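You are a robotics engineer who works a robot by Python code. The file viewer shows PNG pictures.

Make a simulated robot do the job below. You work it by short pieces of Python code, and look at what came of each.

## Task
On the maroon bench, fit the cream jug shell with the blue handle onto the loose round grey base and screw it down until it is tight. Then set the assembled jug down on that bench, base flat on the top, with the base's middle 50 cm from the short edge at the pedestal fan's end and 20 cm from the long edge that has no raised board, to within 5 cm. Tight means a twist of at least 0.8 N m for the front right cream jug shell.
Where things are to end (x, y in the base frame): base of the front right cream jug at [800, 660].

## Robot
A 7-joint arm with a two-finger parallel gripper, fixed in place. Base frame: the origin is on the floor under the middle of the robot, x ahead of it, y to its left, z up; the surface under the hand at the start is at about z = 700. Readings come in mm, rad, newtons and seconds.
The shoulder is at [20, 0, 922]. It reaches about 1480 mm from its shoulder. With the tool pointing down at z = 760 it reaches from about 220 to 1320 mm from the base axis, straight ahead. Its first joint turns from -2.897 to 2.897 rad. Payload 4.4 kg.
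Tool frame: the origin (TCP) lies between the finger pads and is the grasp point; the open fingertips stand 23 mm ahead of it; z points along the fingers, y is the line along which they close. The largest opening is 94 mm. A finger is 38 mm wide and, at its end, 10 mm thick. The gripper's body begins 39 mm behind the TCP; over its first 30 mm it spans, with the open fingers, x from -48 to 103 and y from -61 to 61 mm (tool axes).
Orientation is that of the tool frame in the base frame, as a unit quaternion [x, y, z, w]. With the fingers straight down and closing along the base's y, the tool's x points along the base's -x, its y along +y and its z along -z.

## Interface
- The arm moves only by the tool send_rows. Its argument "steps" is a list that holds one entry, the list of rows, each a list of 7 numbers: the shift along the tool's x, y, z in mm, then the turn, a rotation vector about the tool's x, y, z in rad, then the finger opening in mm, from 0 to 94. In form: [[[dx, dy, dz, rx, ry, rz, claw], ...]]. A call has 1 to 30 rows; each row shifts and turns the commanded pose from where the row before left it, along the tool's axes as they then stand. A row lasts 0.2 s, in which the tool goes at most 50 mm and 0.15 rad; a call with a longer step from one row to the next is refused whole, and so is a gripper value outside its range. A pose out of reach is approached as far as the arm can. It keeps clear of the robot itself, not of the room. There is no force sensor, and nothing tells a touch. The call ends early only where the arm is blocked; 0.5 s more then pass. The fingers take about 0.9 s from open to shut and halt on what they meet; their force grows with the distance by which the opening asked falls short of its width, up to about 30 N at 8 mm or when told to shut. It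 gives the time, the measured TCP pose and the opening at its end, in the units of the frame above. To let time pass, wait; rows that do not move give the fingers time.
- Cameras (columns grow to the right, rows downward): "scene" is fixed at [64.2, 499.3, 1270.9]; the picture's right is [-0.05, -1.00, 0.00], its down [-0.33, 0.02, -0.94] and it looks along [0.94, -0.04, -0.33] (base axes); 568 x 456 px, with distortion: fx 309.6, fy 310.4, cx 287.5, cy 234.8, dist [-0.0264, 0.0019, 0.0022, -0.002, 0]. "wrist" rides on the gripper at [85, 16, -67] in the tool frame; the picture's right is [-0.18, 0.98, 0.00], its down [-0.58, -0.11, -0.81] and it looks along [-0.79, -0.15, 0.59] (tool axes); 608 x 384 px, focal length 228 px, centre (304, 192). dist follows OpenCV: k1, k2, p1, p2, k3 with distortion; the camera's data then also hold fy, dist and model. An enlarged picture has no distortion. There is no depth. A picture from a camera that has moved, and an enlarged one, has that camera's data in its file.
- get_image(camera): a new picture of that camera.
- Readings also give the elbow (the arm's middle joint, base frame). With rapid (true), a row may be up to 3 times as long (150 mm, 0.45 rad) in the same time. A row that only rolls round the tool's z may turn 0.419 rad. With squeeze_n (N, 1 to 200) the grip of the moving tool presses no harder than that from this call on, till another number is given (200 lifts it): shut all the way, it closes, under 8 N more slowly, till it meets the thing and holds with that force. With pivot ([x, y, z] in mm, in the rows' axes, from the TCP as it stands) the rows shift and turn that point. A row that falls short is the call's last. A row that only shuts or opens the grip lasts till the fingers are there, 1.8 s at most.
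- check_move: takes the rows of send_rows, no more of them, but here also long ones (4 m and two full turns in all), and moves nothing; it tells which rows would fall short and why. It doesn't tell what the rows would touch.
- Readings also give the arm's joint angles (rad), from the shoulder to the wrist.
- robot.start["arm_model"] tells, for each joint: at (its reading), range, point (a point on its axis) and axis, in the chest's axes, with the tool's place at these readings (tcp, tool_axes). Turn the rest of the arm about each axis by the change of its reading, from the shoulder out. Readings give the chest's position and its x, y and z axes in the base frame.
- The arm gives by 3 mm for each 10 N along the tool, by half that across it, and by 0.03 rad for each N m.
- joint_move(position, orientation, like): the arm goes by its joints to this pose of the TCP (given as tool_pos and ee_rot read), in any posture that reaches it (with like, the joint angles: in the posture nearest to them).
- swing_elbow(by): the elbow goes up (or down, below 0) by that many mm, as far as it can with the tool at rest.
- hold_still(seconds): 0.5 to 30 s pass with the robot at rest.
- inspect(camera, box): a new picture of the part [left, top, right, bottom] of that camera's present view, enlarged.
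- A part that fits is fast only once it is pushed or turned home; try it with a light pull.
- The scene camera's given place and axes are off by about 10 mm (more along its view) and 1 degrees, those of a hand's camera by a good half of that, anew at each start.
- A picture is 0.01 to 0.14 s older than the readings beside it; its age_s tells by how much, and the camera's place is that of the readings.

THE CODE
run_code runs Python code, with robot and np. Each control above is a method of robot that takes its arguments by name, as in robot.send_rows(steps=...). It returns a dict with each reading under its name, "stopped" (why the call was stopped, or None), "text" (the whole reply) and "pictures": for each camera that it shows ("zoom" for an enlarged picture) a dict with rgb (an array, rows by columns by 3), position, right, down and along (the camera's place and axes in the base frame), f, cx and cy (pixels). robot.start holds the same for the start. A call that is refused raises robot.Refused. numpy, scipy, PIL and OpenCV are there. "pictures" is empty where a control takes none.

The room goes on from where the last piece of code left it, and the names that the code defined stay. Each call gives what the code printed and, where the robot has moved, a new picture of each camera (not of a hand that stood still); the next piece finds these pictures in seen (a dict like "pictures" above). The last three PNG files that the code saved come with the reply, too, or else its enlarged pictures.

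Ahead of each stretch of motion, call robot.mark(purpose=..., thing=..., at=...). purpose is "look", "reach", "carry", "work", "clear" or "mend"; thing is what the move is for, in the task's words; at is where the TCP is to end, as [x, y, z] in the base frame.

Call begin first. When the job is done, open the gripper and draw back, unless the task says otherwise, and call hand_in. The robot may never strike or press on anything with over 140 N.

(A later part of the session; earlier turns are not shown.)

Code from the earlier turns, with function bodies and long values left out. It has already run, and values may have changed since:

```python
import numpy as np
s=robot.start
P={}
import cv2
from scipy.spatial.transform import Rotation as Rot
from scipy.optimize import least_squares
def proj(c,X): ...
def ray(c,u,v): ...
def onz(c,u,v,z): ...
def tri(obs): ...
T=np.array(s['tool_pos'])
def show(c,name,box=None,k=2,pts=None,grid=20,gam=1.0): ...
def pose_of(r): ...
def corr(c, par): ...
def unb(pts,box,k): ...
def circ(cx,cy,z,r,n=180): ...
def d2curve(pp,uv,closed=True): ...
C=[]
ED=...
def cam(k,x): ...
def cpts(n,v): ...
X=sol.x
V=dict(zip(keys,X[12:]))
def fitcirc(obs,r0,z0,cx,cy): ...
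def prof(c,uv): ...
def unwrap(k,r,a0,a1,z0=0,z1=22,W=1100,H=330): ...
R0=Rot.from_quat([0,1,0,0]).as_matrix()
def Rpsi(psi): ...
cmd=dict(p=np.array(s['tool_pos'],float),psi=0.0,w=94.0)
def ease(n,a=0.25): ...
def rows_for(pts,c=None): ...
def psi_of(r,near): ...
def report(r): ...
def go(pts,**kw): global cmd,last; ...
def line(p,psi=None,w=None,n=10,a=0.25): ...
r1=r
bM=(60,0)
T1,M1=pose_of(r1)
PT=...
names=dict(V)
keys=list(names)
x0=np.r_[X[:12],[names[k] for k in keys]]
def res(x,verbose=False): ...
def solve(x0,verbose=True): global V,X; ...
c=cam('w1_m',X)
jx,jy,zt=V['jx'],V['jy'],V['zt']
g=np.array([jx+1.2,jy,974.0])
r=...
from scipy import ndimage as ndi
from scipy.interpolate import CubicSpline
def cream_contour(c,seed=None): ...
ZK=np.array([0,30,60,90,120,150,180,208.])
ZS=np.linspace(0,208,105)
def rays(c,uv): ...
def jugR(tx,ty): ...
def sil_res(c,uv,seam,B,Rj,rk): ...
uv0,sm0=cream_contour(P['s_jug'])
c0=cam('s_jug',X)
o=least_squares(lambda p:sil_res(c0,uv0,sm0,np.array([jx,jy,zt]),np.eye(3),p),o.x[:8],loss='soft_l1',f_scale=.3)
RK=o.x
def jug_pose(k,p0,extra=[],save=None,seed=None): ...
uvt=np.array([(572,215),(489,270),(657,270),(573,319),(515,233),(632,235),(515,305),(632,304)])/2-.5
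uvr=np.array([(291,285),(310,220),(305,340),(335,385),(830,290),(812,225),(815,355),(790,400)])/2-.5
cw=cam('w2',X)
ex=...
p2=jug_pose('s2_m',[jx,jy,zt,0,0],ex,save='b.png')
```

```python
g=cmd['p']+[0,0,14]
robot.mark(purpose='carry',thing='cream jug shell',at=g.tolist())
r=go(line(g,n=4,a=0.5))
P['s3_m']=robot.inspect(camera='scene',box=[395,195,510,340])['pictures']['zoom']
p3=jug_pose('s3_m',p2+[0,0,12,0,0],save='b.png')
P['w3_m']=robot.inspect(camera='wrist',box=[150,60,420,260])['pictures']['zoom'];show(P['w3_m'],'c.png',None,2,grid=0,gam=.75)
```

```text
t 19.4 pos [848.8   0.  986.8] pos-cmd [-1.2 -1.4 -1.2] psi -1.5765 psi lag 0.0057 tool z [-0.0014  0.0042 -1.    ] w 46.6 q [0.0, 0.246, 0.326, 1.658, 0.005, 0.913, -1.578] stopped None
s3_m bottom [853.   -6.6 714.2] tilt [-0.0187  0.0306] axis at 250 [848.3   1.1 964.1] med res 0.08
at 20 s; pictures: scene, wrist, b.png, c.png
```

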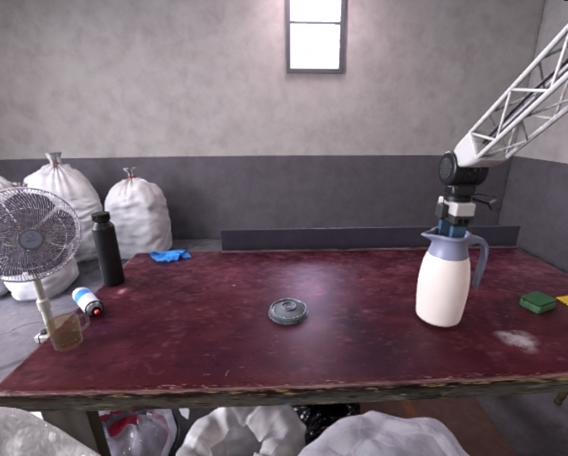

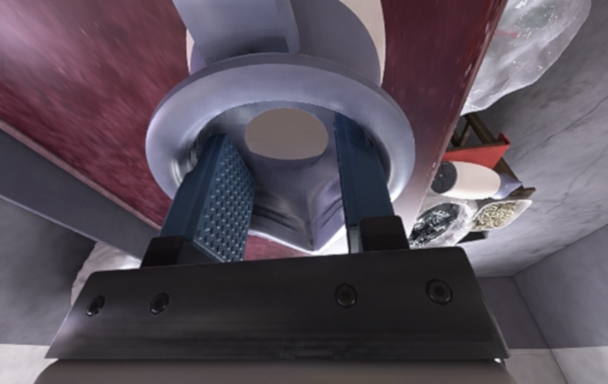

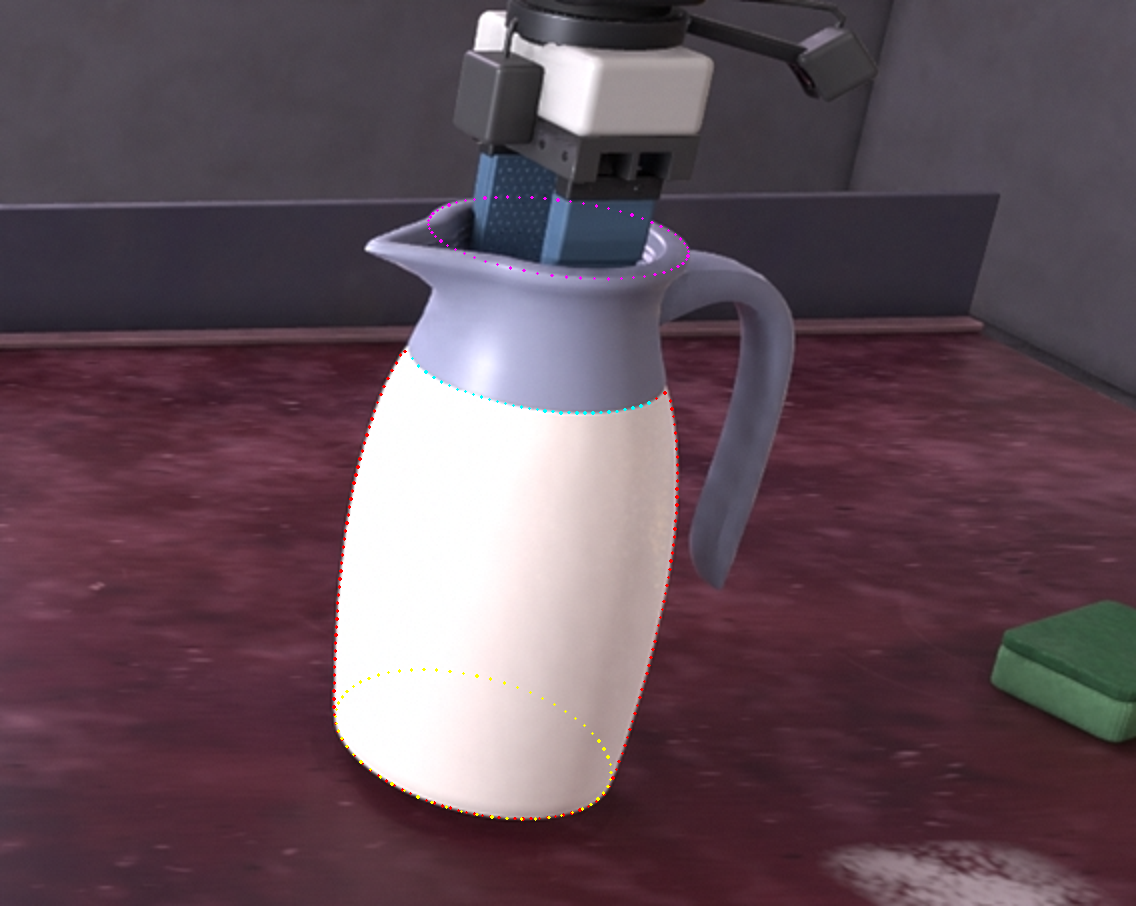

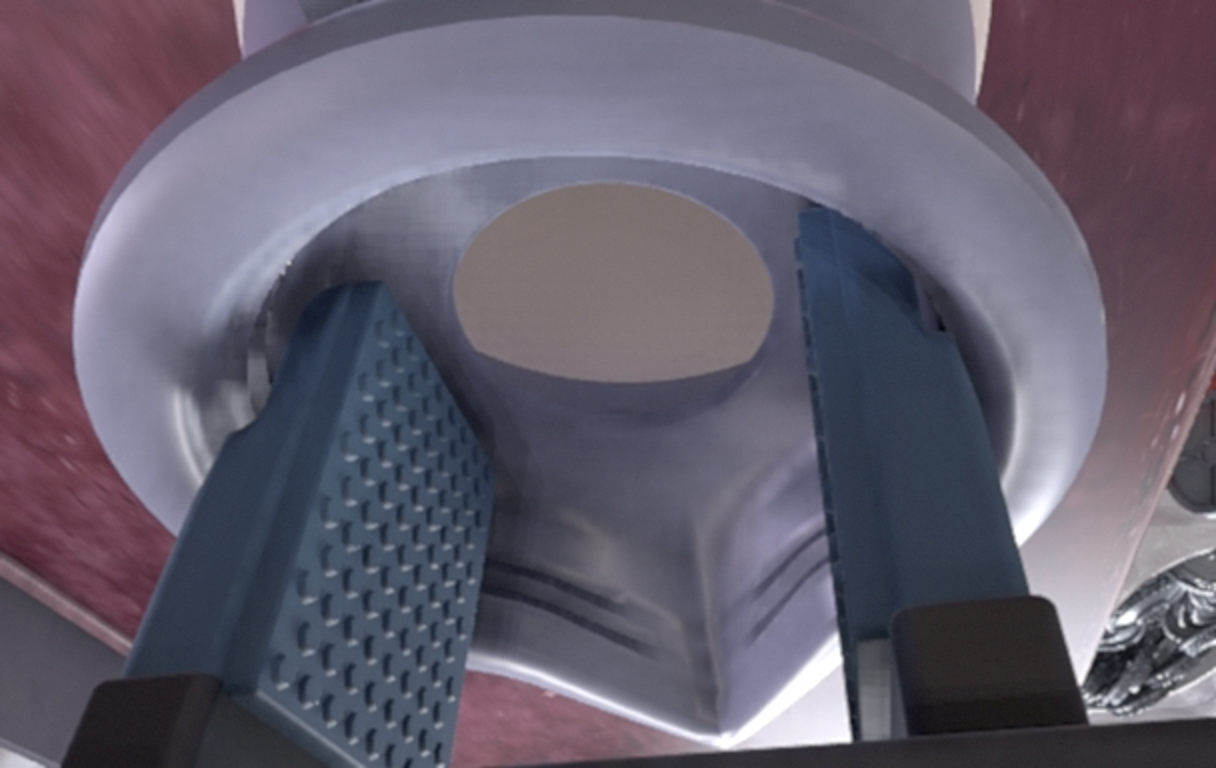

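```python
cmd=dict(p=cmd['p'],R=Rpsi(cmd['psi']),w=cmd['w'],psi=cmd['psi'])
def rows_for(pts,c=None):
    c=dict(c or cmd);rows=[]
    for p,R,w,psi in pts:
        p=np.array(p,float);d=c['R'].T@(p-c['p']);rv=Rot.from_matrix(c['R'].T@R).as_rotvec()
        rows.append([*map(float,d),*map(float,rv),float(w)]);c=dict(p=p,R=R,w=w,psi=psi)
    return rows,c
def report(r):
    p,M=pose_of(r);e=Rot.from_matrix(M@cmd['R'].T).as_rotvec()
    print('t',r['t'],'pos',p,'pos-cmd',(p-cmd['p']).round(1),'rot-cmd (base axes; +z = lag of a clockwise turn)',e.round(4),'psi',round(cmd['psi'],3),'w',r['gripper_width'],'j7',r['joint angles'][6],'stopped',r['stopped'])
T3,M3=pose_of(r);r3=r
ax_t=M3.T@(jugR(p3[3],p3[4])@[0,0,1.]);b_t=M3.T@(p3[:3]-T3);print(ax_t,b_t)
def Qfor(ax):  # tool-frame turn that makes the held jug's axis vertical
    v=np.cross(ax,[0,0,-1.]);return Rot.from_rotvec(v/np.linalg.norm(v)*np.arcsin(np.linalg.norm(v))).as_matrix()
Q=Qfor(ax_t)
def jugpt(B,psi,w=60,k=1.0):
    R=Rpsi(psi)@Rot.from_rotvec(k*Rot.from_matrix(Q).as_rotvec()).as_matrix();return (np.array(B,float)-R@b_t,R,w,psi)
B0=cmd['p']+cmd['R']@b_t;B1=np.array([V['bx'],V['by'],zt+38]);psi0=cmd['psi'];psi1=-3.38
n=20;e=ease(n,0.3);pts=[]
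for i,k in enumerate(e):
    t=(i+1)/n;z=B0[2]+(zt+55-B0[2])*np.sin(min(1,t/0.35)*np.pi/2)-17*(0.5-0.5*np.cos(np.pi*np.clip((t-0.7)/0.3,0,1)))
    pts.append(jugpt(np.r_[B0[:2]+(B1[:2]-B0[:2])*k,z],psi0+(psi1-psi0)*k,60,k))
rows,_=rows_for(pts);print(np.abs(rows).max(0).round(3));print(robot.check_move(steps=[rows])['text'])
robot.mark(purpose='carry',thing='cream jug shell',at=pts[-1][0].tolist())
r=go(pts);print(r['text'])
P['s4']=robot.inspect(camera='scene',box=[225,190,355,335])['pictures']['zoom']
p4=jug_pose('s4',np.r_[B1,0,0],save='b.png')
T4,M4=pose_of(r);r4=r;print('by kinematics',(T4+M4@b_t).round(1),(M4@ax_t).round(4))
P['s4_b']=robot.inspect(camera='scene',box=[256,280,320,330])['pictures']['zoom'];show(P['s4_b'],'c.png',None,2,grid=0)
```

```text
[-0.03498655  0.01996937 -0.99918825] [  7.73706029  -4.55896839 272.54727818]
[2.8282e+01 3.3148e+01 8.9320e+00 5.0000e-03 2.0000e-03 1.2900e-01
 6.0000e+01]
every row is in reach
t 26.9 pos [ 903.7  457.7 1009.5] pos-cmd [-0.  -1.1 -1.8] rot-cmd (base axes; +z = lag of a clockwise turn) [-0.0005  0.0035 -0.0039] psi -3.38 w 46.6 j7 -2.889 stopped None
t: 26.9
tool_pos: [903.7, 457.7, 1009.5]
ee_rot: [0.993, 0.117, -0.018, 0.012]
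gripper_width: 46.6
joint angles: [-0.48, 0.499, 0.246, 1.309, -0.012, 1.129, -2.889]
elbow: [399.7, 200.0, 1433.8]
joints allow a turn about the tool's z of: [5.76, 0.0]
chest position: [0.6, -0.4, 922.4]
chest axes: [[1.0, 0.0001, 0.0], [-0.0001, 1.0, 0.0], [0.0, 0.0, 1.0]]
s4 bottom [848.6 451.7 778.9] tilt [-0.1272  0.0277] axis at 250 [ 816.9  458.7 1026.8] med res 3.28
by kinematics [901.2 456.3 736.8] [3.5e-03 5.0e-04 1.0e+00]
at 28 s; pictures: scene, wrist, b.png, c.png
```

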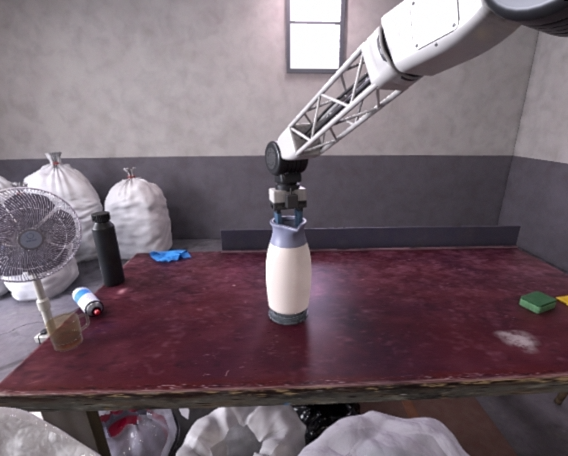

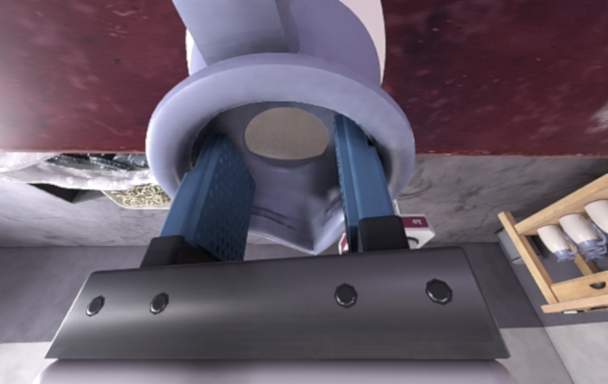

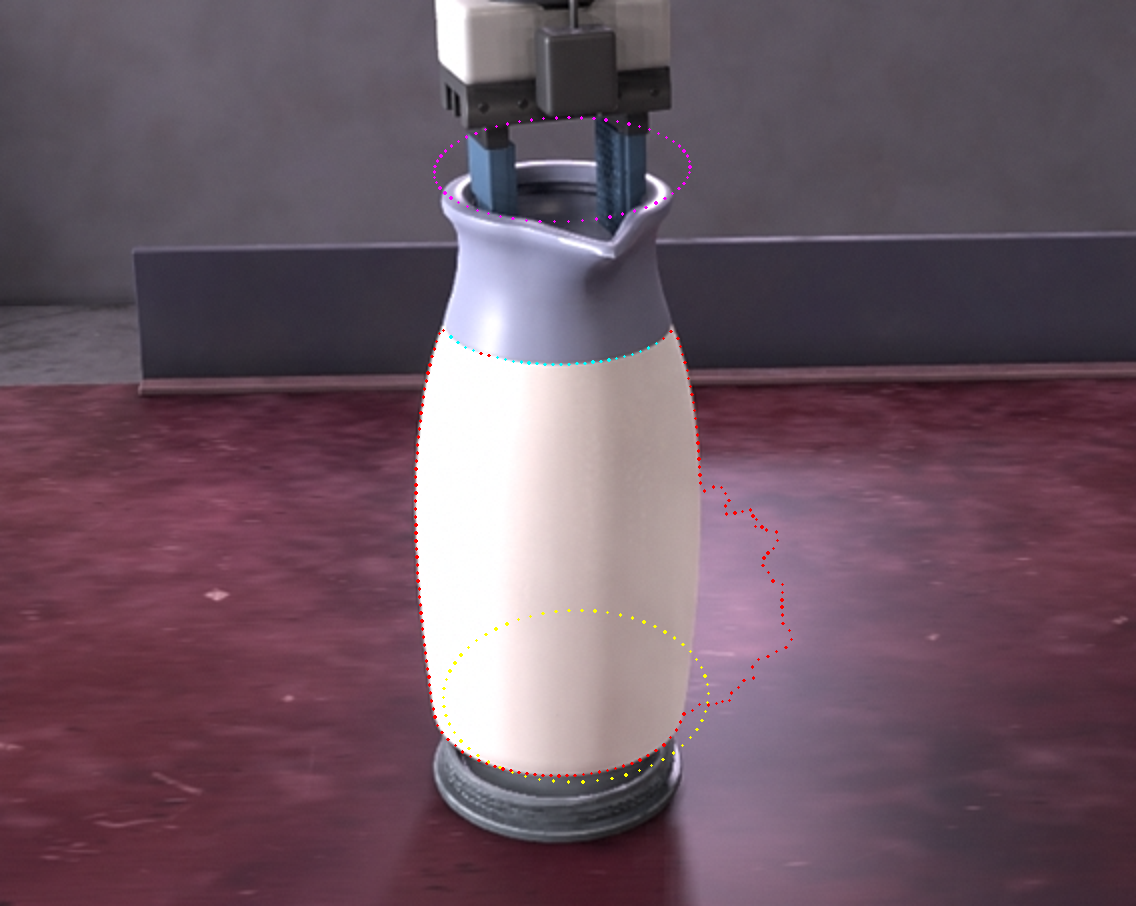

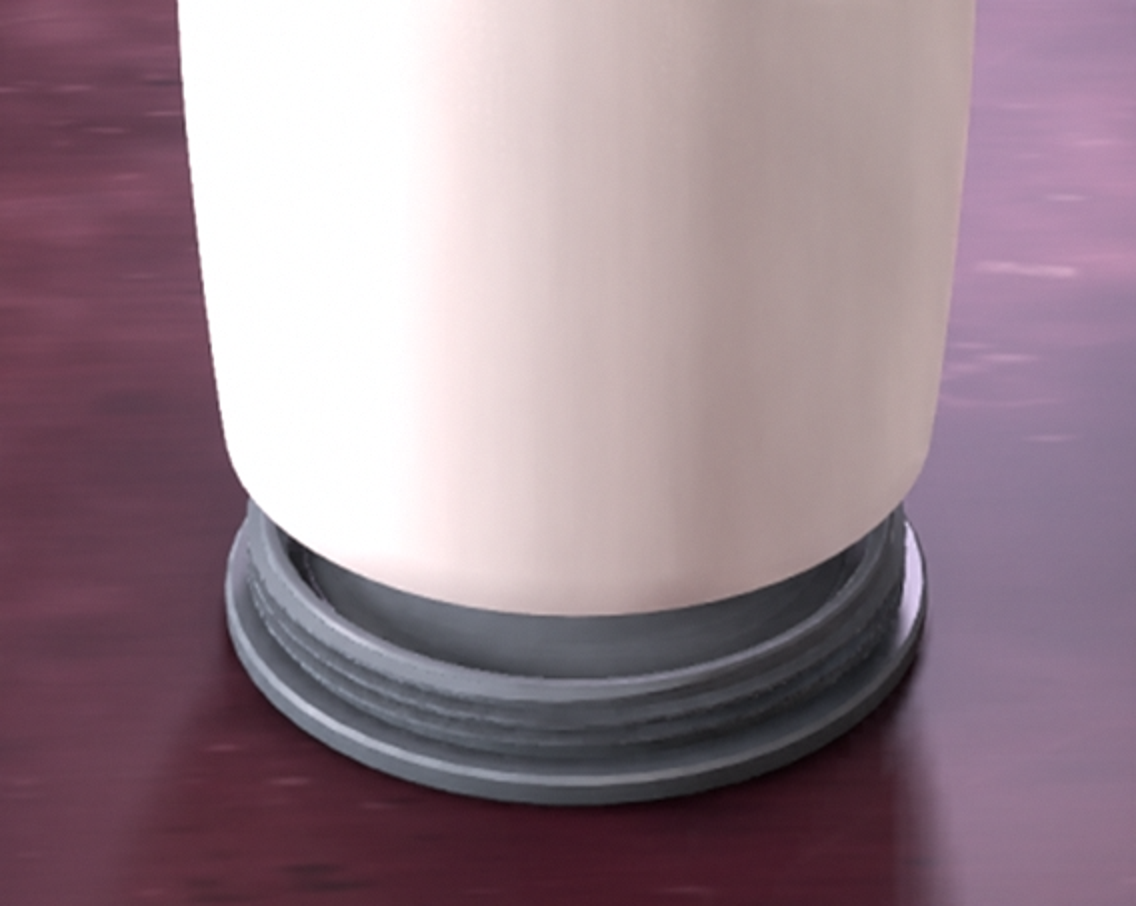

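```python
def cream_contour(c,seed=None):
    a=c['rgb'].astype(float);g=cv2.GaussianBlur(a,(0,0),0.6)
    m=((g[...,1]>125)&(g[...,0]-g[...,2]>-4)&(g[...,0]-g[...,1]<45)&(g[...,2]-g[...,1]<9)&((g[...,0]-g[...,2]>8)|(g[...,1]>225))).astype(np.uint8)
    m=cv2.morphologyEx(m,cv2.MORPH_OPEN,np.ones((5,5),np.uint8));m=cv2.morphologyEx(m,cv2.MORPH_CLOSE,np.ones((5,5),np.uint8))
    n,l,st,_=cv2.connectedComponentsWithStats(m);i=1+st[1:,4].argmax()
    m=ndi.binary_fill_holes(l==i).astype(np.uint8)
    ct=max(cv2.findContours(m,cv2.RETR_EXTERNAL,cv2.CHAIN_APPROX_NONE)[0],key=len)[:,0].astype(float)
    sm=ndi.gaussian_filter1d(ct,4,axis=0,mode='wrap');t=np.roll(sm,-2,0)-np.roll(sm,2,0);t/=np.linalg.norm(t,axis=1)[:,None]
    nr=np.stack([-t[:,1],t[:,0]],1)
    if ((sm-sm.mean(0))*nr).sum()<0:nr=-nr
    lum=g[...,0]*.2+g[...,1]*.8;o=np.arange(-4,4.01,.25);out=[];seam=[]
    for p,nn in zip(sm[::4],nr[::4]):
        if p[0]<6 or p[1]<6 or p[0]>a.shape[1]-7 or p[1]>a.shape[0]-7: continue
        q=p+o[:,None]*nn;v=ndi.map_coordinates(lum,[q[:,1],q[:,0]],order=1);d=-np.gradient(ndi.gaussian_filter1d(v,2))
        w=np.clip(d-0.5*d.max(),0,None)
        if w.sum()<=0: continue
        out.append(p+nn*(w@o)/w.sum());seam.append(nn[1]<-0.65)
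    return np.array(out),np.array(seam)
jug_pose('s_jug',[jx,jy,zt,0,0]);jug_pose('s3_m',p3)
p4=jug_pose('s4',np.r_[B1,0,0],save='b.png')
print('with kinematic height');jug_pose('s4',p4,[lambda B,Rj:10*(B[2]-(T4+M4@b_t)[2])])
print('with kinematic height+tilt');jug_pose('s4',p4,[lambda B,Rj:10*(B[2]-(T4+M4@b_t)[2]),lambda B,Rj:3000*(Rj[:2,2]-(M4@ax_t)[:2])])
print('close view');jug_pose('s4_b',p4,[lambda B,Rj:10*(B[2]-(T4+M4@b_t)[2]),lambda B,Rj:3000*(Rj[:2,2]-(M4@ax_t)[:2])])
c=cam('s4_b',X)
show(P['s4_b'],'c.png',(90,200,490,420),3,grid=0,pts=[proj(c,cpts('b_bot',V)),proj(c,cpts('b_in',V)),proj(c,circ(V['bx'],V['by'],zt+4.5,63.1))])
```

```text
s_jug bottom [848.6   1.5 700.9] tilt [-0.0009  0.0015] axis at 250 [848.4   1.9 950.9] med res 0.08
s3_m bottom [853.   -6.5 714.3] tilt [-0.0192  0.0307] axis at 250 [848.2   1.2 964.1] med res 0.1
s4 bottom [903.  457.4 737.5] tilt [-0.0004  0.0002] axis at 250 [902.9 457.5 987.5] med res 0.1
with kinematic height
s4 bottom [903.7 457.4 736.8] tilt [0.0026 0.0001] axis at 250 [904.4 457.4 986.8] med res 0.12
with kinematic height+tilt
s4 bottom [903.6 457.4 736.8] tilt [0.0035 0.0005] axis at 250 [904.5 457.5 986.8] med res 0.13
close view
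s4_b bottom [903.7 457.2 736.8] tilt [0.0036 0.0005] axis at 250 [904.6 457.3 986.8] med res 0.07
at 28 s; pictures: b.png, c.png
```

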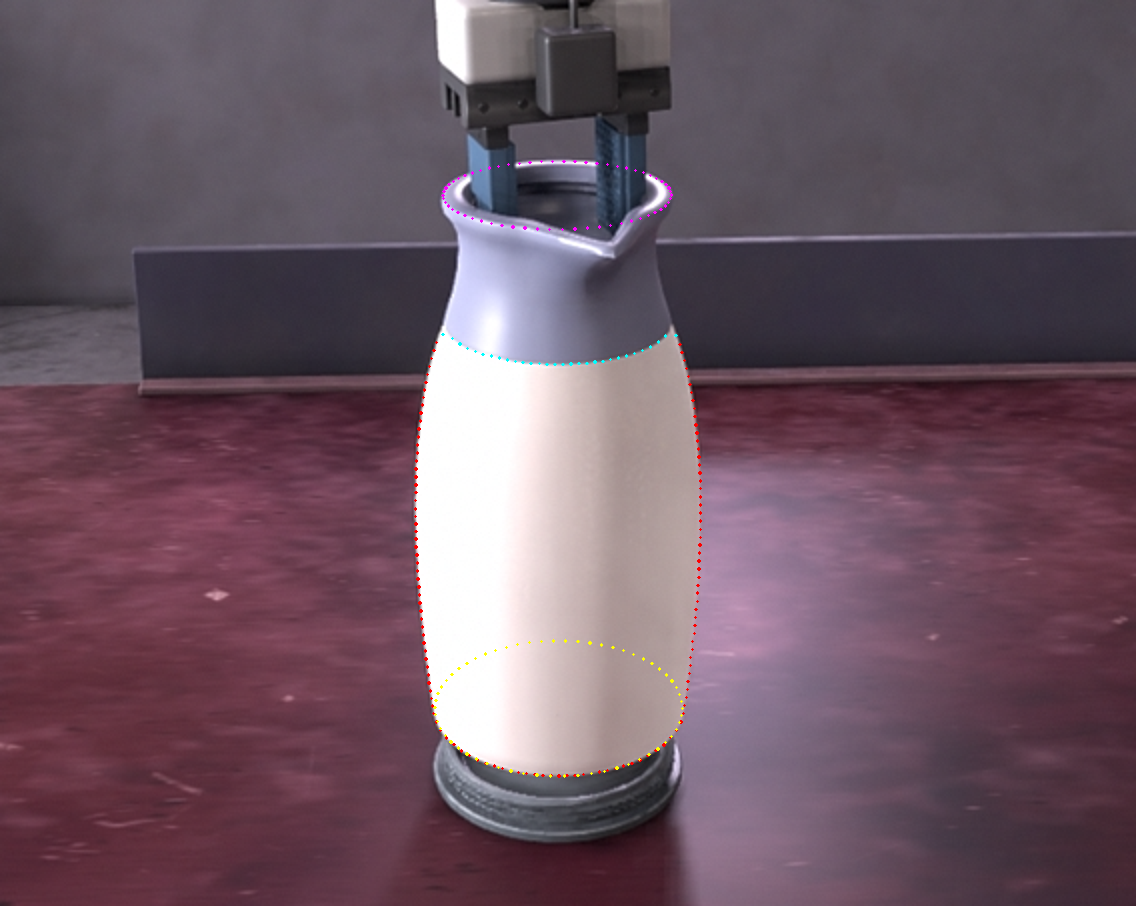

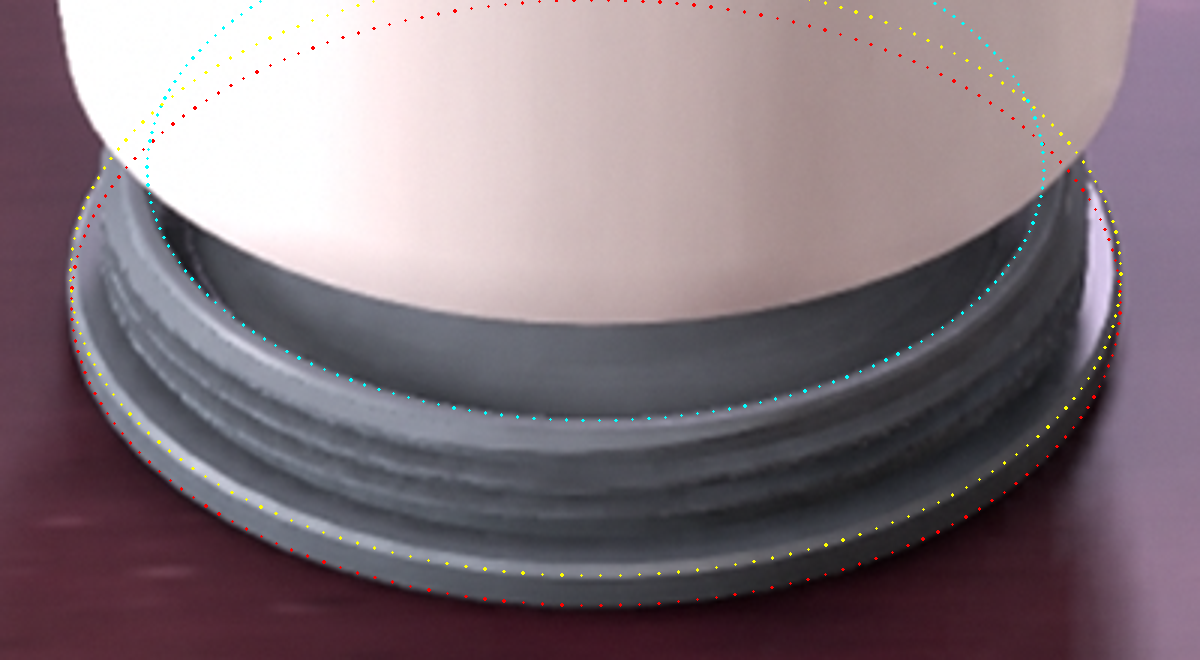

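```python
Bc=np.array([V['bx']-0.8,V['by']+0.1])
pts=[jugpt(np.r_[Bc,zt+38+(14.5-38)*k],psi1) for k in np.sin(np.arange(1,9)/8*np.pi/2)]
robot.mark(purpose='carry',thing='cream jug shell',at=pts[-1][0].tolist())
r=go(pts)
def look(tag,r,save=True):
    T_,M_=pose_of(r);Bk=T_+M_@b_t;print('by kinematics',Bk.round(1),'gap',round(Bk[2]-zt,1),(M_@ax_t).round(4))
    P[tag]=robot.inspect(camera='scene',box=[225,190,355,335])['pictures']['zoom']
    p=jug_pose(tag,np.r_[Bk,0,0])
    P[tag+'_b']=robot.inspect(camera='scene',box=[262,293,314,330])['pictures']['zoom']
    if save:
        c=cam(tag+'_b',X)
        show(P[tag],'b.png',(150,0,430,453),2,grid=0)
        show(P[tag+'_b'],'c.png',(0,100,568,420),2.2,grid=0,pts=[proj(c,cpts('b_bot',V)[45:135:3])])
    return p
p5=look('s5',r)
```

```text
t 29.8 pos [902.  459.5 991.7] pos-cmd [-0.9  0.6  3.9] rot-cmd (base axes; +z = lag of a clockwise turn) [-0.0023  0.0013 -0.0058] psi -3.38 w 46.8 j7 -2.885 stopped None
by kinematics [900.1 457.6 719. ] gap 18.4 [0.0013 0.0023 1.    ]
s5 bottom [901.7 457.8 719.3] tilt [0.003  0.0019] axis at 250 [902.4 458.3 969.3] med res 0.1
at 30 s; pictures: scene, wrist, b.png, c.png
```

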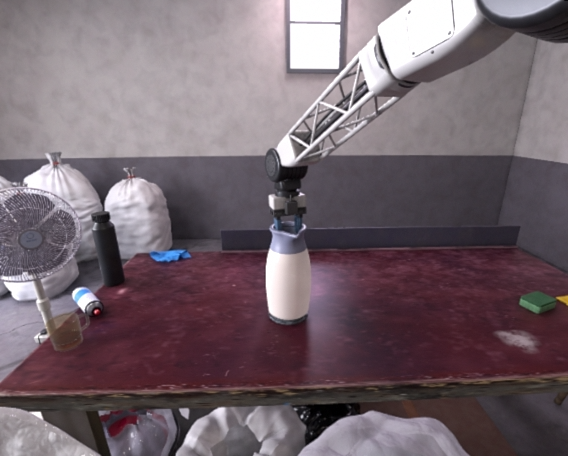

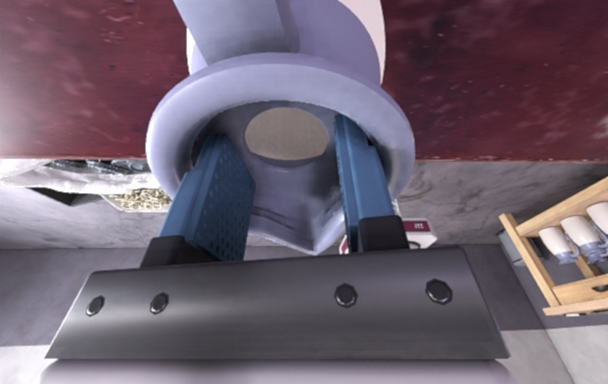

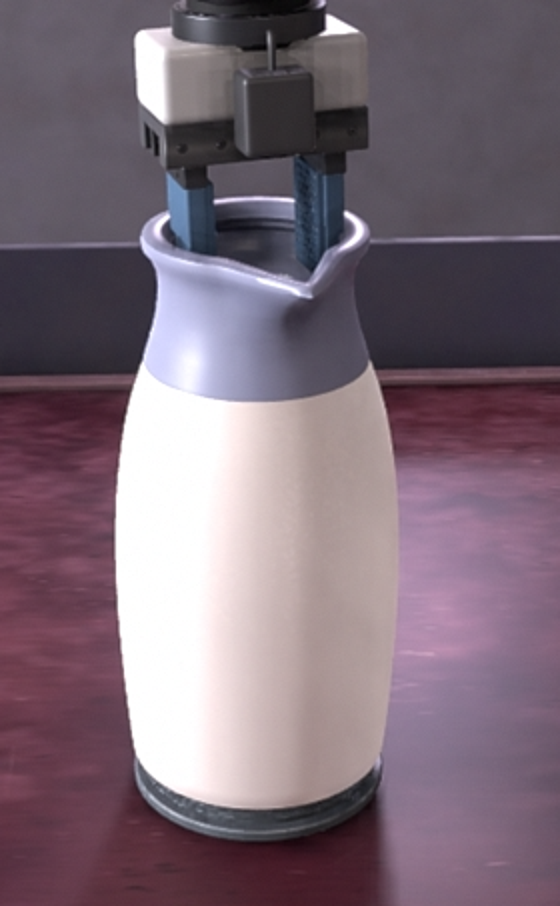

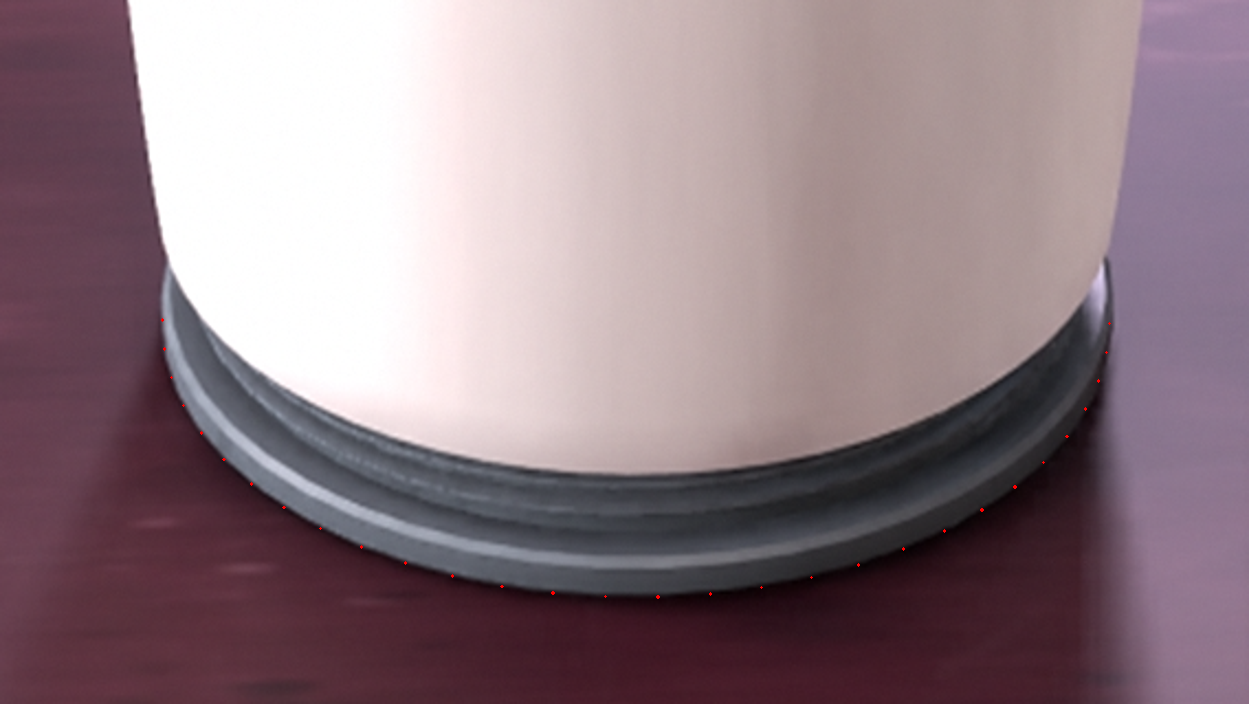

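```python
zc=14.5
def turn(psi_to,z_to,n=None,w=60,a=0.12,B=None):
    global zc
    B=Bc if B is None else B
    p0=cmd['psi'];n=n or int(np.ceil(abs(psi_to-p0)/0.148/(1-a)))+0
    pts=[jugpt(np.r_[B,zt+zc+(z_to-zc)*k],p0+(psi_to-p0)*k,w) for k in ease(n,a)]
    robot.mark(purpose='work',thing='cream jug shell',at=pts[-1][0].tolist())
    r=go(pts);zc=z_to;return r
r=turn(-0.6,11.5)
p6=look('s6',r)
```

```text
t 35.0 pos [902.6 455.1 991. ] pos-cmd [ 2.2 -0.8  6.2] rot-cmd (base axes; +z = lag of a clockwise turn) [0.0001 0.0016 0.0031] psi -0.6 w 49.5 j7 -0.145 stopped None
by kinematics [903.2 456.9 718.3] gap 17.7 [ 1.6e-03 -1.0e-04  1.0e+00]
s6 bottom [960.3 450.5 661.5] tilt [0.2255 0.0458] axis at 250 [1016.2  461.8  904.9] med res 1.55
at 36 s; pictures: scene, wrist, b.png, c.png
```

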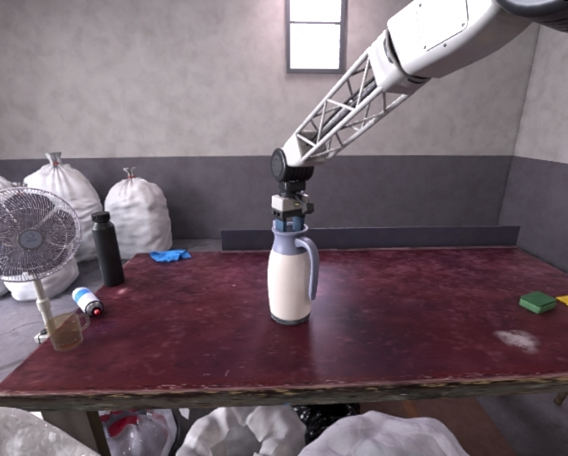

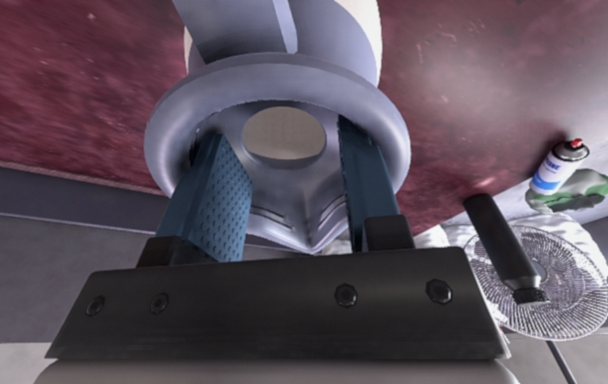

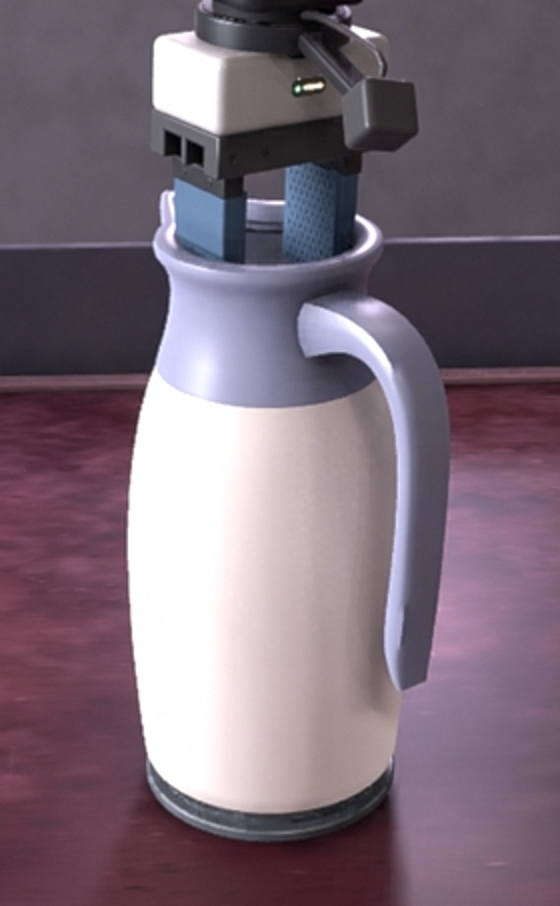

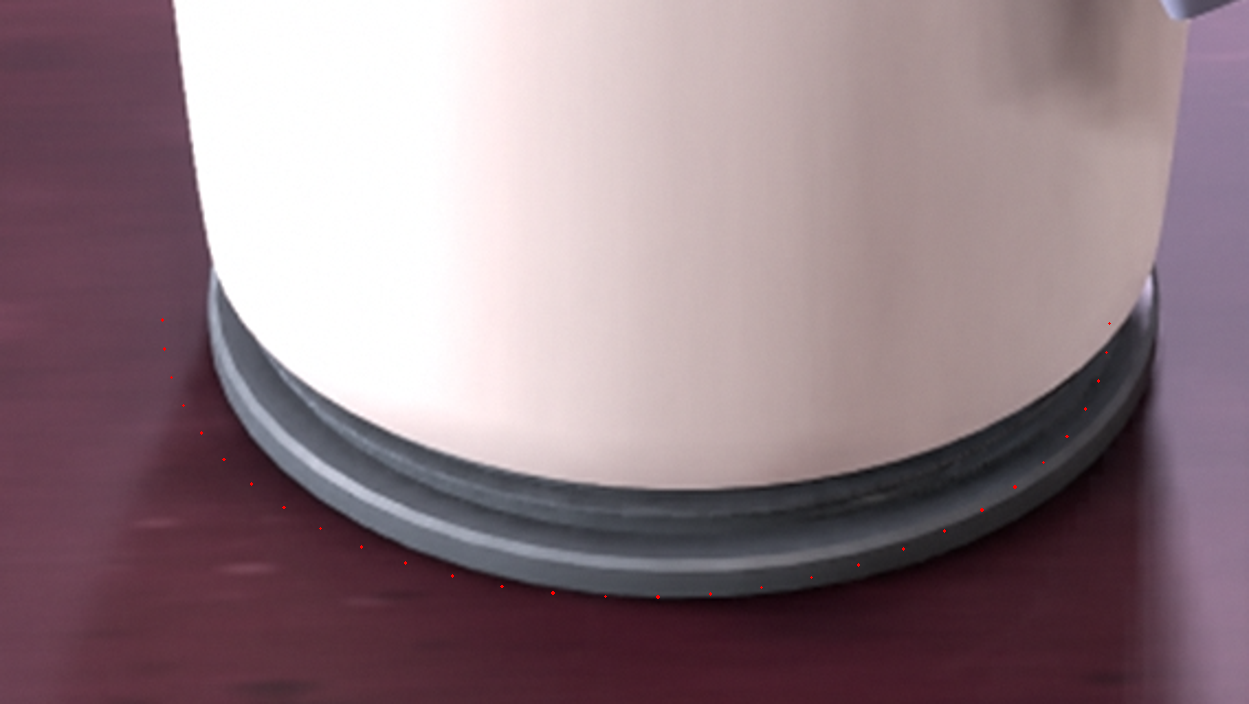

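```python
def edge_along(c,pts3,ctr3,half,sign,chan):
    uv=proj(c,pts3);t=np.gradient(uv,axis=0);t/=np.linalg.norm(t,axis=1)[:,None];nr=np.stack([-t[:,1],t[:,0]],1)
    if ((uv-proj(c,ctr3))*nr).sum()<0:nr=-nr
    g=cv2.GaussianBlur(c['rgb'].astype(float),(0,0),0.7)@np.array(chan,float);o=np.arange(-half,half+.01,.25);out=[]
    for p,nn in zip(uv,nr):
        q=p+o[:,None]*nn;v=ndi.map_coordinates(g,[q[:,1],q[:,0]],order=1,mode='nearest');d=sign*np.gradient(ndi.gaussian_filter1d(v,2))
        i=d.argmax();w=np.clip(d-0.5*d.max(),0,None)*(abs(o-o[i])<2.5)
        out.append(p+nn*(w@o)/max(w.sum(),1e-9))
    return np.array(out)
def base_fit(k,b0):
    c=cam(k,X);b=np.array(b0,float)
    a=c['rgb'].astype(float)+8;cc=dict(c);cc['rgb']=np.stack([np.log(a[...,0]/a[...,1])]*3,-1)
    for half in (25,8,5):
        uv=edge_along(cc,circ(b[0],b[1],zt+.5,63.1)[50:128],[b[0],b[1],zt],half,1,[1,0,0])
        o=least_squares(lambda p:d2curve(proj(c,circ(p[0],p[1],zt+.5,63.1)),uv),b,loss='cauchy',f_scale=1.);b=o.x
    return b,uv
def gap_fit(k,b,g0):
    c=cam(k,X);g=g0
    for half in (18,6):
        uv=edge_along(c,circ(b[0],b[1],zt+g,RK[0])[58:120],[b[0],b[1],zt+g],half,-1,[0,1,0])
        o=least_squares(lambda p:d2curve(proj(c,circ(b[0],p[1],zt+p[0],RK[0])),uv),[g,b[1]],loss='cauchy',f_scale=1.);g=o.x[0]
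    return g,o.x[1]-b[1],uv
def jug_tilt(k,b,g):
    uv,sm=cream_contour(P[k]);c=cam(k,X);B=np.r_[b,zt+g]
    o=least_squares(lambda p:sil_res(c,uv,sm,B,jugR(*p),RK),[0,0],loss='cauchy',f_scale=.5,x_scale=.005);return o.x,np.median(abs(o.fun))
for k,b0,g0 in(('s5',[902,457.5],18),('s6',[902,452],16)):
    b,uvb=base_fit(k+'_b',b0);g,dy,uvg=gap_fit(k+'_b',b,g0);print(k,b.round(1),'gap',round(g,2),'dy',round(dy,2),jug_tilt(k,b,g))
show(P['s6_b'],'c.png',(0,100,568,420),2.2,grid=0,pts=[uvb,uvg])
P['w6_m']=robot.inspect(camera='wrist',box=[150,60,420,260])['pictures']['zoom'];show(P['w6_m'],'a.png',None,2,grid=0,gam=.75)
```

```text
s5 [902.1 457.4] gap 18.28 dy 0.0 (array([0.00509142, 0.00442048]), np.float64(0.12437738692804601))
s6 [901.5 451.3] gap 16.43 dy 0.06 (array([-0.00028273,  0.00600022]), np.float64(0.2573716784614778))
at 38 s; pictures: c.png, a.png
```

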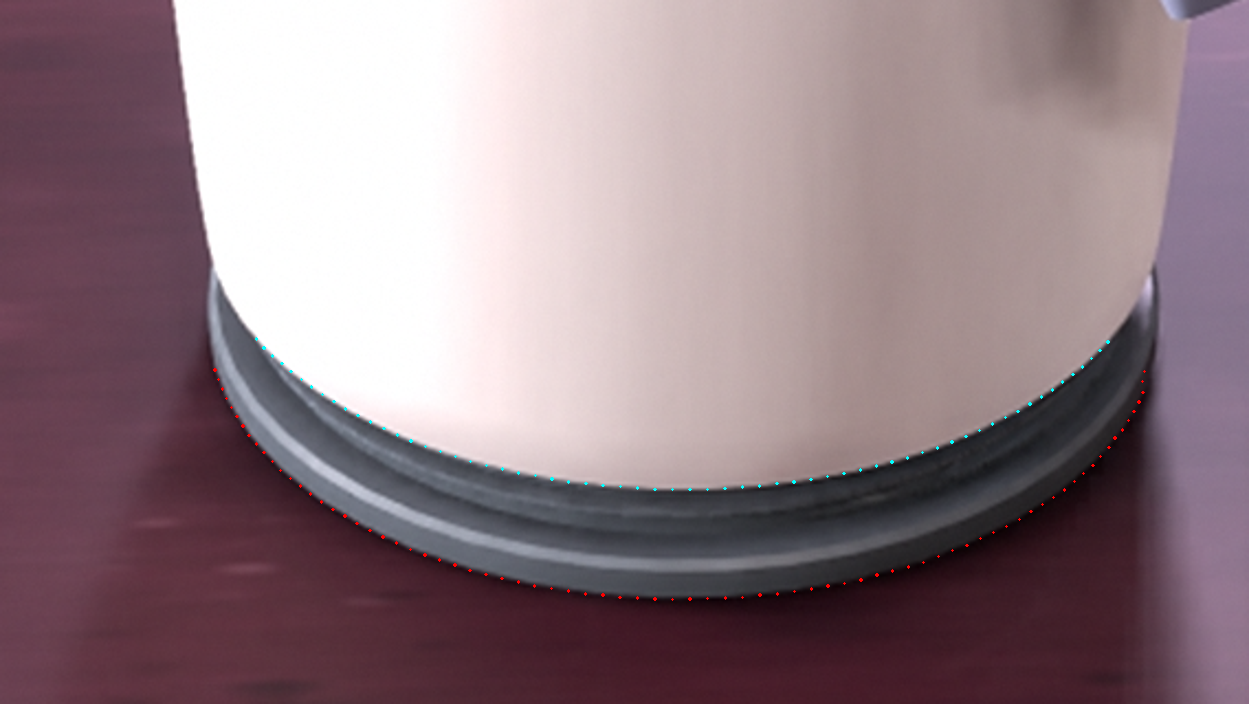

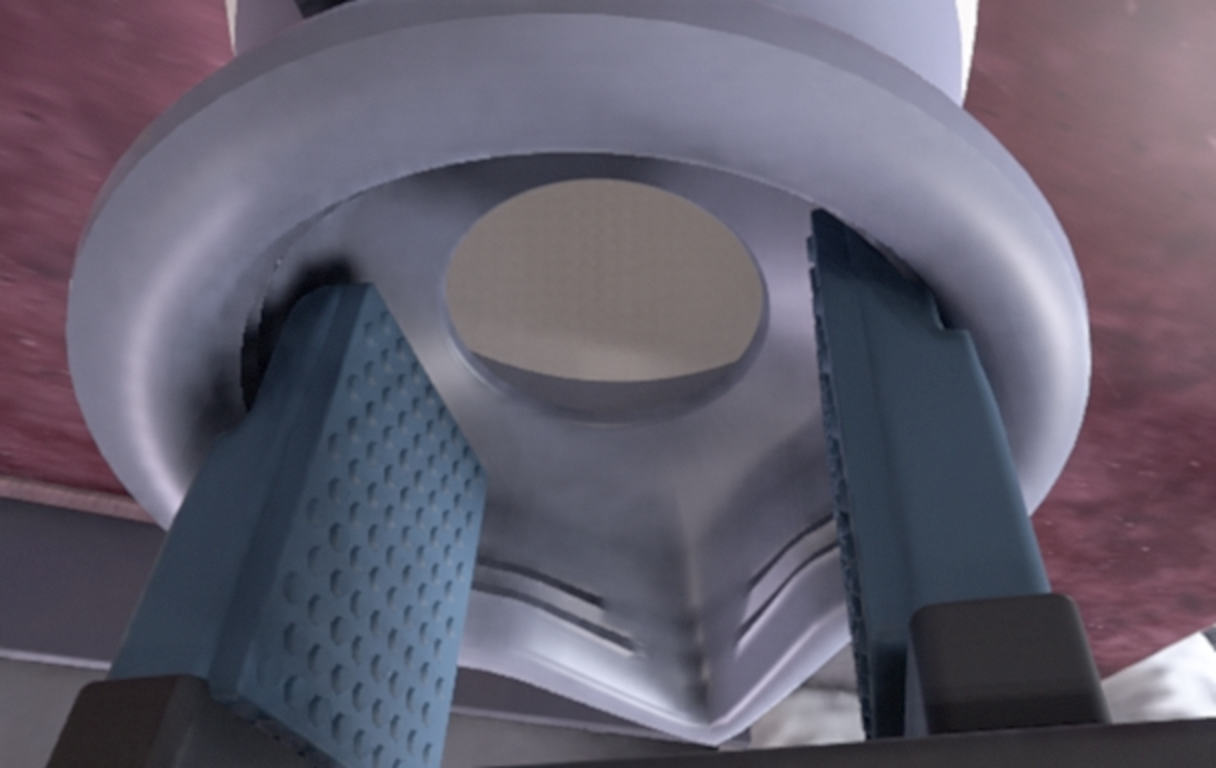

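```python
def throat_in_tool(k,r,uv_guess=None):
    T_,M_=pose_of(r);c=cam(k,X)
    a=c['rgb'].astype(float);g=cv2.GaussianBlur(a,(0,0),0.8)
    m=((g[...,0]-g[...,2])>2).astype(np.uint8);n,l=cv2.connectedComponents(m);m=(l==l[135,303]).astype(np.uint8)
    ct=max(cv2.findContours(m,cv2.RETR_EXTERNAL,cv2.CHAIN_APPROX_NONE)[0],key=len)[:,0].astype(float)
    return cv2.fitEllipse(ct[ct[:,1]<165].astype(np.float32)),ct[:,0].min(),ct[:,0].max(),ct[:,1].min(),ct[:,1].max()
rr=robot.get_image(camera='wrist');report(rr)
for k in('w3_m','w6_m'): print(throat_in_tool(k,rr),P[k]['f'])
T6,M6=pose_of(rr)
c=cam('w6_m',X);c3=cam('w3_m',X)
def ring_centre(c,T_,M_,uv,r,ax):
    def f(p):
        Rj=Rot.align_vectors([M_@ax],[[0,0,1]])[0].as_matrix()
        return d2curve(proj(c,circ(0,0,0,r)@Rj.T+T_+M_@p),uv)
    o=least_squares(f,[0,0,29]);return o.x.round(1),np.abs(o.fun).mean().round(2)
def thr_pts(k):
    a=P[k]['rgb'].astype(float);g=cv2.GaussianBlur(a,(0,0),0.8)
    m=((g[...,0]-g[...,2])>0).astype(np.uint8);n,l=cv2.connectedComponents(m);m=(l==l[135,303]).astype(np.uint8)
    ct=max(cv2.findContours(m,cv2.RETR_EXTERNAL,cv2.CHAIN_APPROX_NONE)[0],key=len)[:,0].astype(float);return ct[ct[:,1]<168][::4]
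t3=ring_centre(c3,T3,M3,thr_pts('w3_m'),20.1,ax_t);t6=ring_centre(c,T6,M6,thr_pts('w6_m'),20.1,M6.T@[0,0,1.])
print(t3,b_t+243.4*ax_t,t6,'throat in base frame',T6+M6@t6[0])
```

```text
Traceback (most recent call last):
  File "code21", line 8, in <module>
    rr=robot.get_image(camera='wrist');report(rr)
                                       ~~~~~~^^^^
  File "code16", line 10, in report
    p,M=pose_of(r);e=Rot.from_matrix(M@cmd['R'].T).as_rotvec()
        ~~~~~~~^^^
  File "code7", line 2, in pose_of
    def pose_of(r): return np.array(r['tool_pos'],float),Rot.from_quat(r['ee_rot']).as_matrix()
                                    ~^^^^^^^^^^^^
KeyError: 'tool_pos'
at 40 s; pictures: none, as the robot has not moved
```

```python
print(rr['text'],{k:v for k,v in rr['pictures']['wrist'].items() if k!='rgb'})
T6,M6=pose_of(last)
print('cam from pose',T6+M6@[85,16,-67],P['w6_m']['position'])
c=cam('w6_m',X);c3=cam('w3_m',X)
def ring_centre(c,T_,M_,uv,r,ax):
    def f(p):
        Rj=Rot.align_vectors([M_@ax],[[0,0,1]])[0].as_matrix()
        return d2curve(proj(c,circ(0,0,0,r)@Rj.T+T_+M_@p),uv)
    o=least_squares(f,[0,0,29],loss='soft_l1');return o.x.round(1),np.abs(o.fun).mean().round(2)
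def thr_pts(k):
    a=P[k]['rgb'].astype(float);g=cv2.GaussianBlur(a,(0,0),0.8)
    m=((g[...,0]-g[...,2])>0).astype(np.uint8);n,l=cv2.connectedComponents(m);m=(l==l[135,303]).astype(np.uint8)
    ct=max(cv2.findContours(m,cv2.RETR_EXTERNAL,cv2.CHAIN_APPROX_NONE)[0],key=len)[:,0].astype(float);return ct[ct[:,1]<168][::4]
t3=ring_centre(c3,T3,M3,thr_pts('w3_m'),20.1,ax_t);t6=ring_centre(c,T6,M6,thr_pts('w6_m'),20.1,M6.T@[0,0,1.])
print(t3,b_t+243.4*ax_t,t6,'throat in base frame',T6+M6@t6[0])
```

```text
taken {'position': array([ 819.2,  417.2, 1056.5]), 'right': array([-0.4011,  0.9156,  0.0277]), 'down': array([0.5287, 0.2067, 0.8233]), 'along': array([ 0.7481,  0.3448, -0.567 ]), 'f': 227.8, 'cx': 304.0, 'cy': 192.0, 'age_s': 0.045}
cam from pose [ 822.47200038  417.68193455 1055.41577489] [ 819.2  417.2 1056.5]
(array([ 0.1, -0.6, 31. ]), np.float64(0.46)) [-0.77866665  0.30157615 29.34485734] (array([ 3.2, -1.6, 30.5]), np.float64(0.36)) throat in base frame [901.35820545 453.07858345 960.38265489]
at 40 s; pictures: none, as the robot has not moved
```

```python
def axes(c):
    M=np.stack([c['right'],c['down'],c['along']],1);U,_,Vt=np.linalg.svd(M);return U@Vt
Ct=R0.T@axes(P['w0']);mount=R0.T@(P['w0']['position']-np.array(s['tool_pos']))
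def pose_from_cam(c):
    M=axes(c)@Ct.T;return c['position']-M@mount,M
T6,M6=pose_from_cam(P['w6_m']);print(T6.round(1),(T6-cmd['p']).round(1),Rot.from_matrix(M6@cmd['R'].T).as_rotvec().round(4))
Tq,Mq=pose_from_cam(P['w3_m'])
t3=ring_centre(c3,Tq,Mq,thr_pts('w3_m'),20.1,ax_t);t6=ring_centre(c,T6,M6,thr_pts('w6_m'),20.1,M6.T@[0,0,1.]);print(t3,t6)
d=t6[0]-t3[0];print('shift in hand',d)
b_t=b_t+np.r_[d[:2],1.0]
Bc=np.array([901.0,452.3])
print('new aim vs hand',(jugpt(np.r_[Bc,zt+zc],cmd['psi'])[0]-T6).round(1))
r=turn(2.36,8.0)
def look(tag,r,b0=None,g0=None):
    global bnow,gnow
    P[tag]=robot.inspect(camera='scene',box=[225,190,355,335])['pictures']['zoom']
    P[tag+'_b']=robot.inspect(camera='scene',box=[262,293,318,333])['pictures']['zoom']
    b,uvb=base_fit(tag+'_b',bnow if b0 is None else b0);g,dy,uvg=gap_fit(tag+'_b',b,gnow if g0 is None else g0)
    print(tag,'base',b.round(1),'gap',round(g,2),'dy',round(dy,2),'tilt',jug_tilt(tag,b,g)[0].round(4),'TCP over shell bottom',round(r['tool_pos'][2]-zt-g,1))
    bnow,gnow=b,g
    show(P[tag+'_b'],'c.png',(0,100,568,420),2,grid=0,pts=[uvb[::3],uvg[::3]])
look('s7',r,[901.5,451.3],14.5)
```

```text
[900.4 454.8 992.1] [ 0.  -1.1  7.3] [ 0.0009  0.0026 -0.0011]
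(array([ 1.5, -1.2, 30. ]), np.float64(0.45)) (array([ 1.2, -2.6, 31.6]), np.float64(0.36))
shift in hand [-0.3 -1.4  1.6]
new aim vs hand [-1.5 -3.3 -6.3]
t 44.5 pos [901.9 453.2 989.9] pos-cmd [-1.  -0.3  7.6] rot-cmd (base axes; +z = lag of a clockwise turn) [ 0.0009 -0.0025  0.0043] psi 2.36 w 49.5 j7 2.854 stopped None
s7 base [900.9 453.5] gap 14.5 dy 0.0 tilt [0.0077 0.0075] TCP over shell bottom 274.8
at 45 s; pictures: scene, wrist, c.png
```

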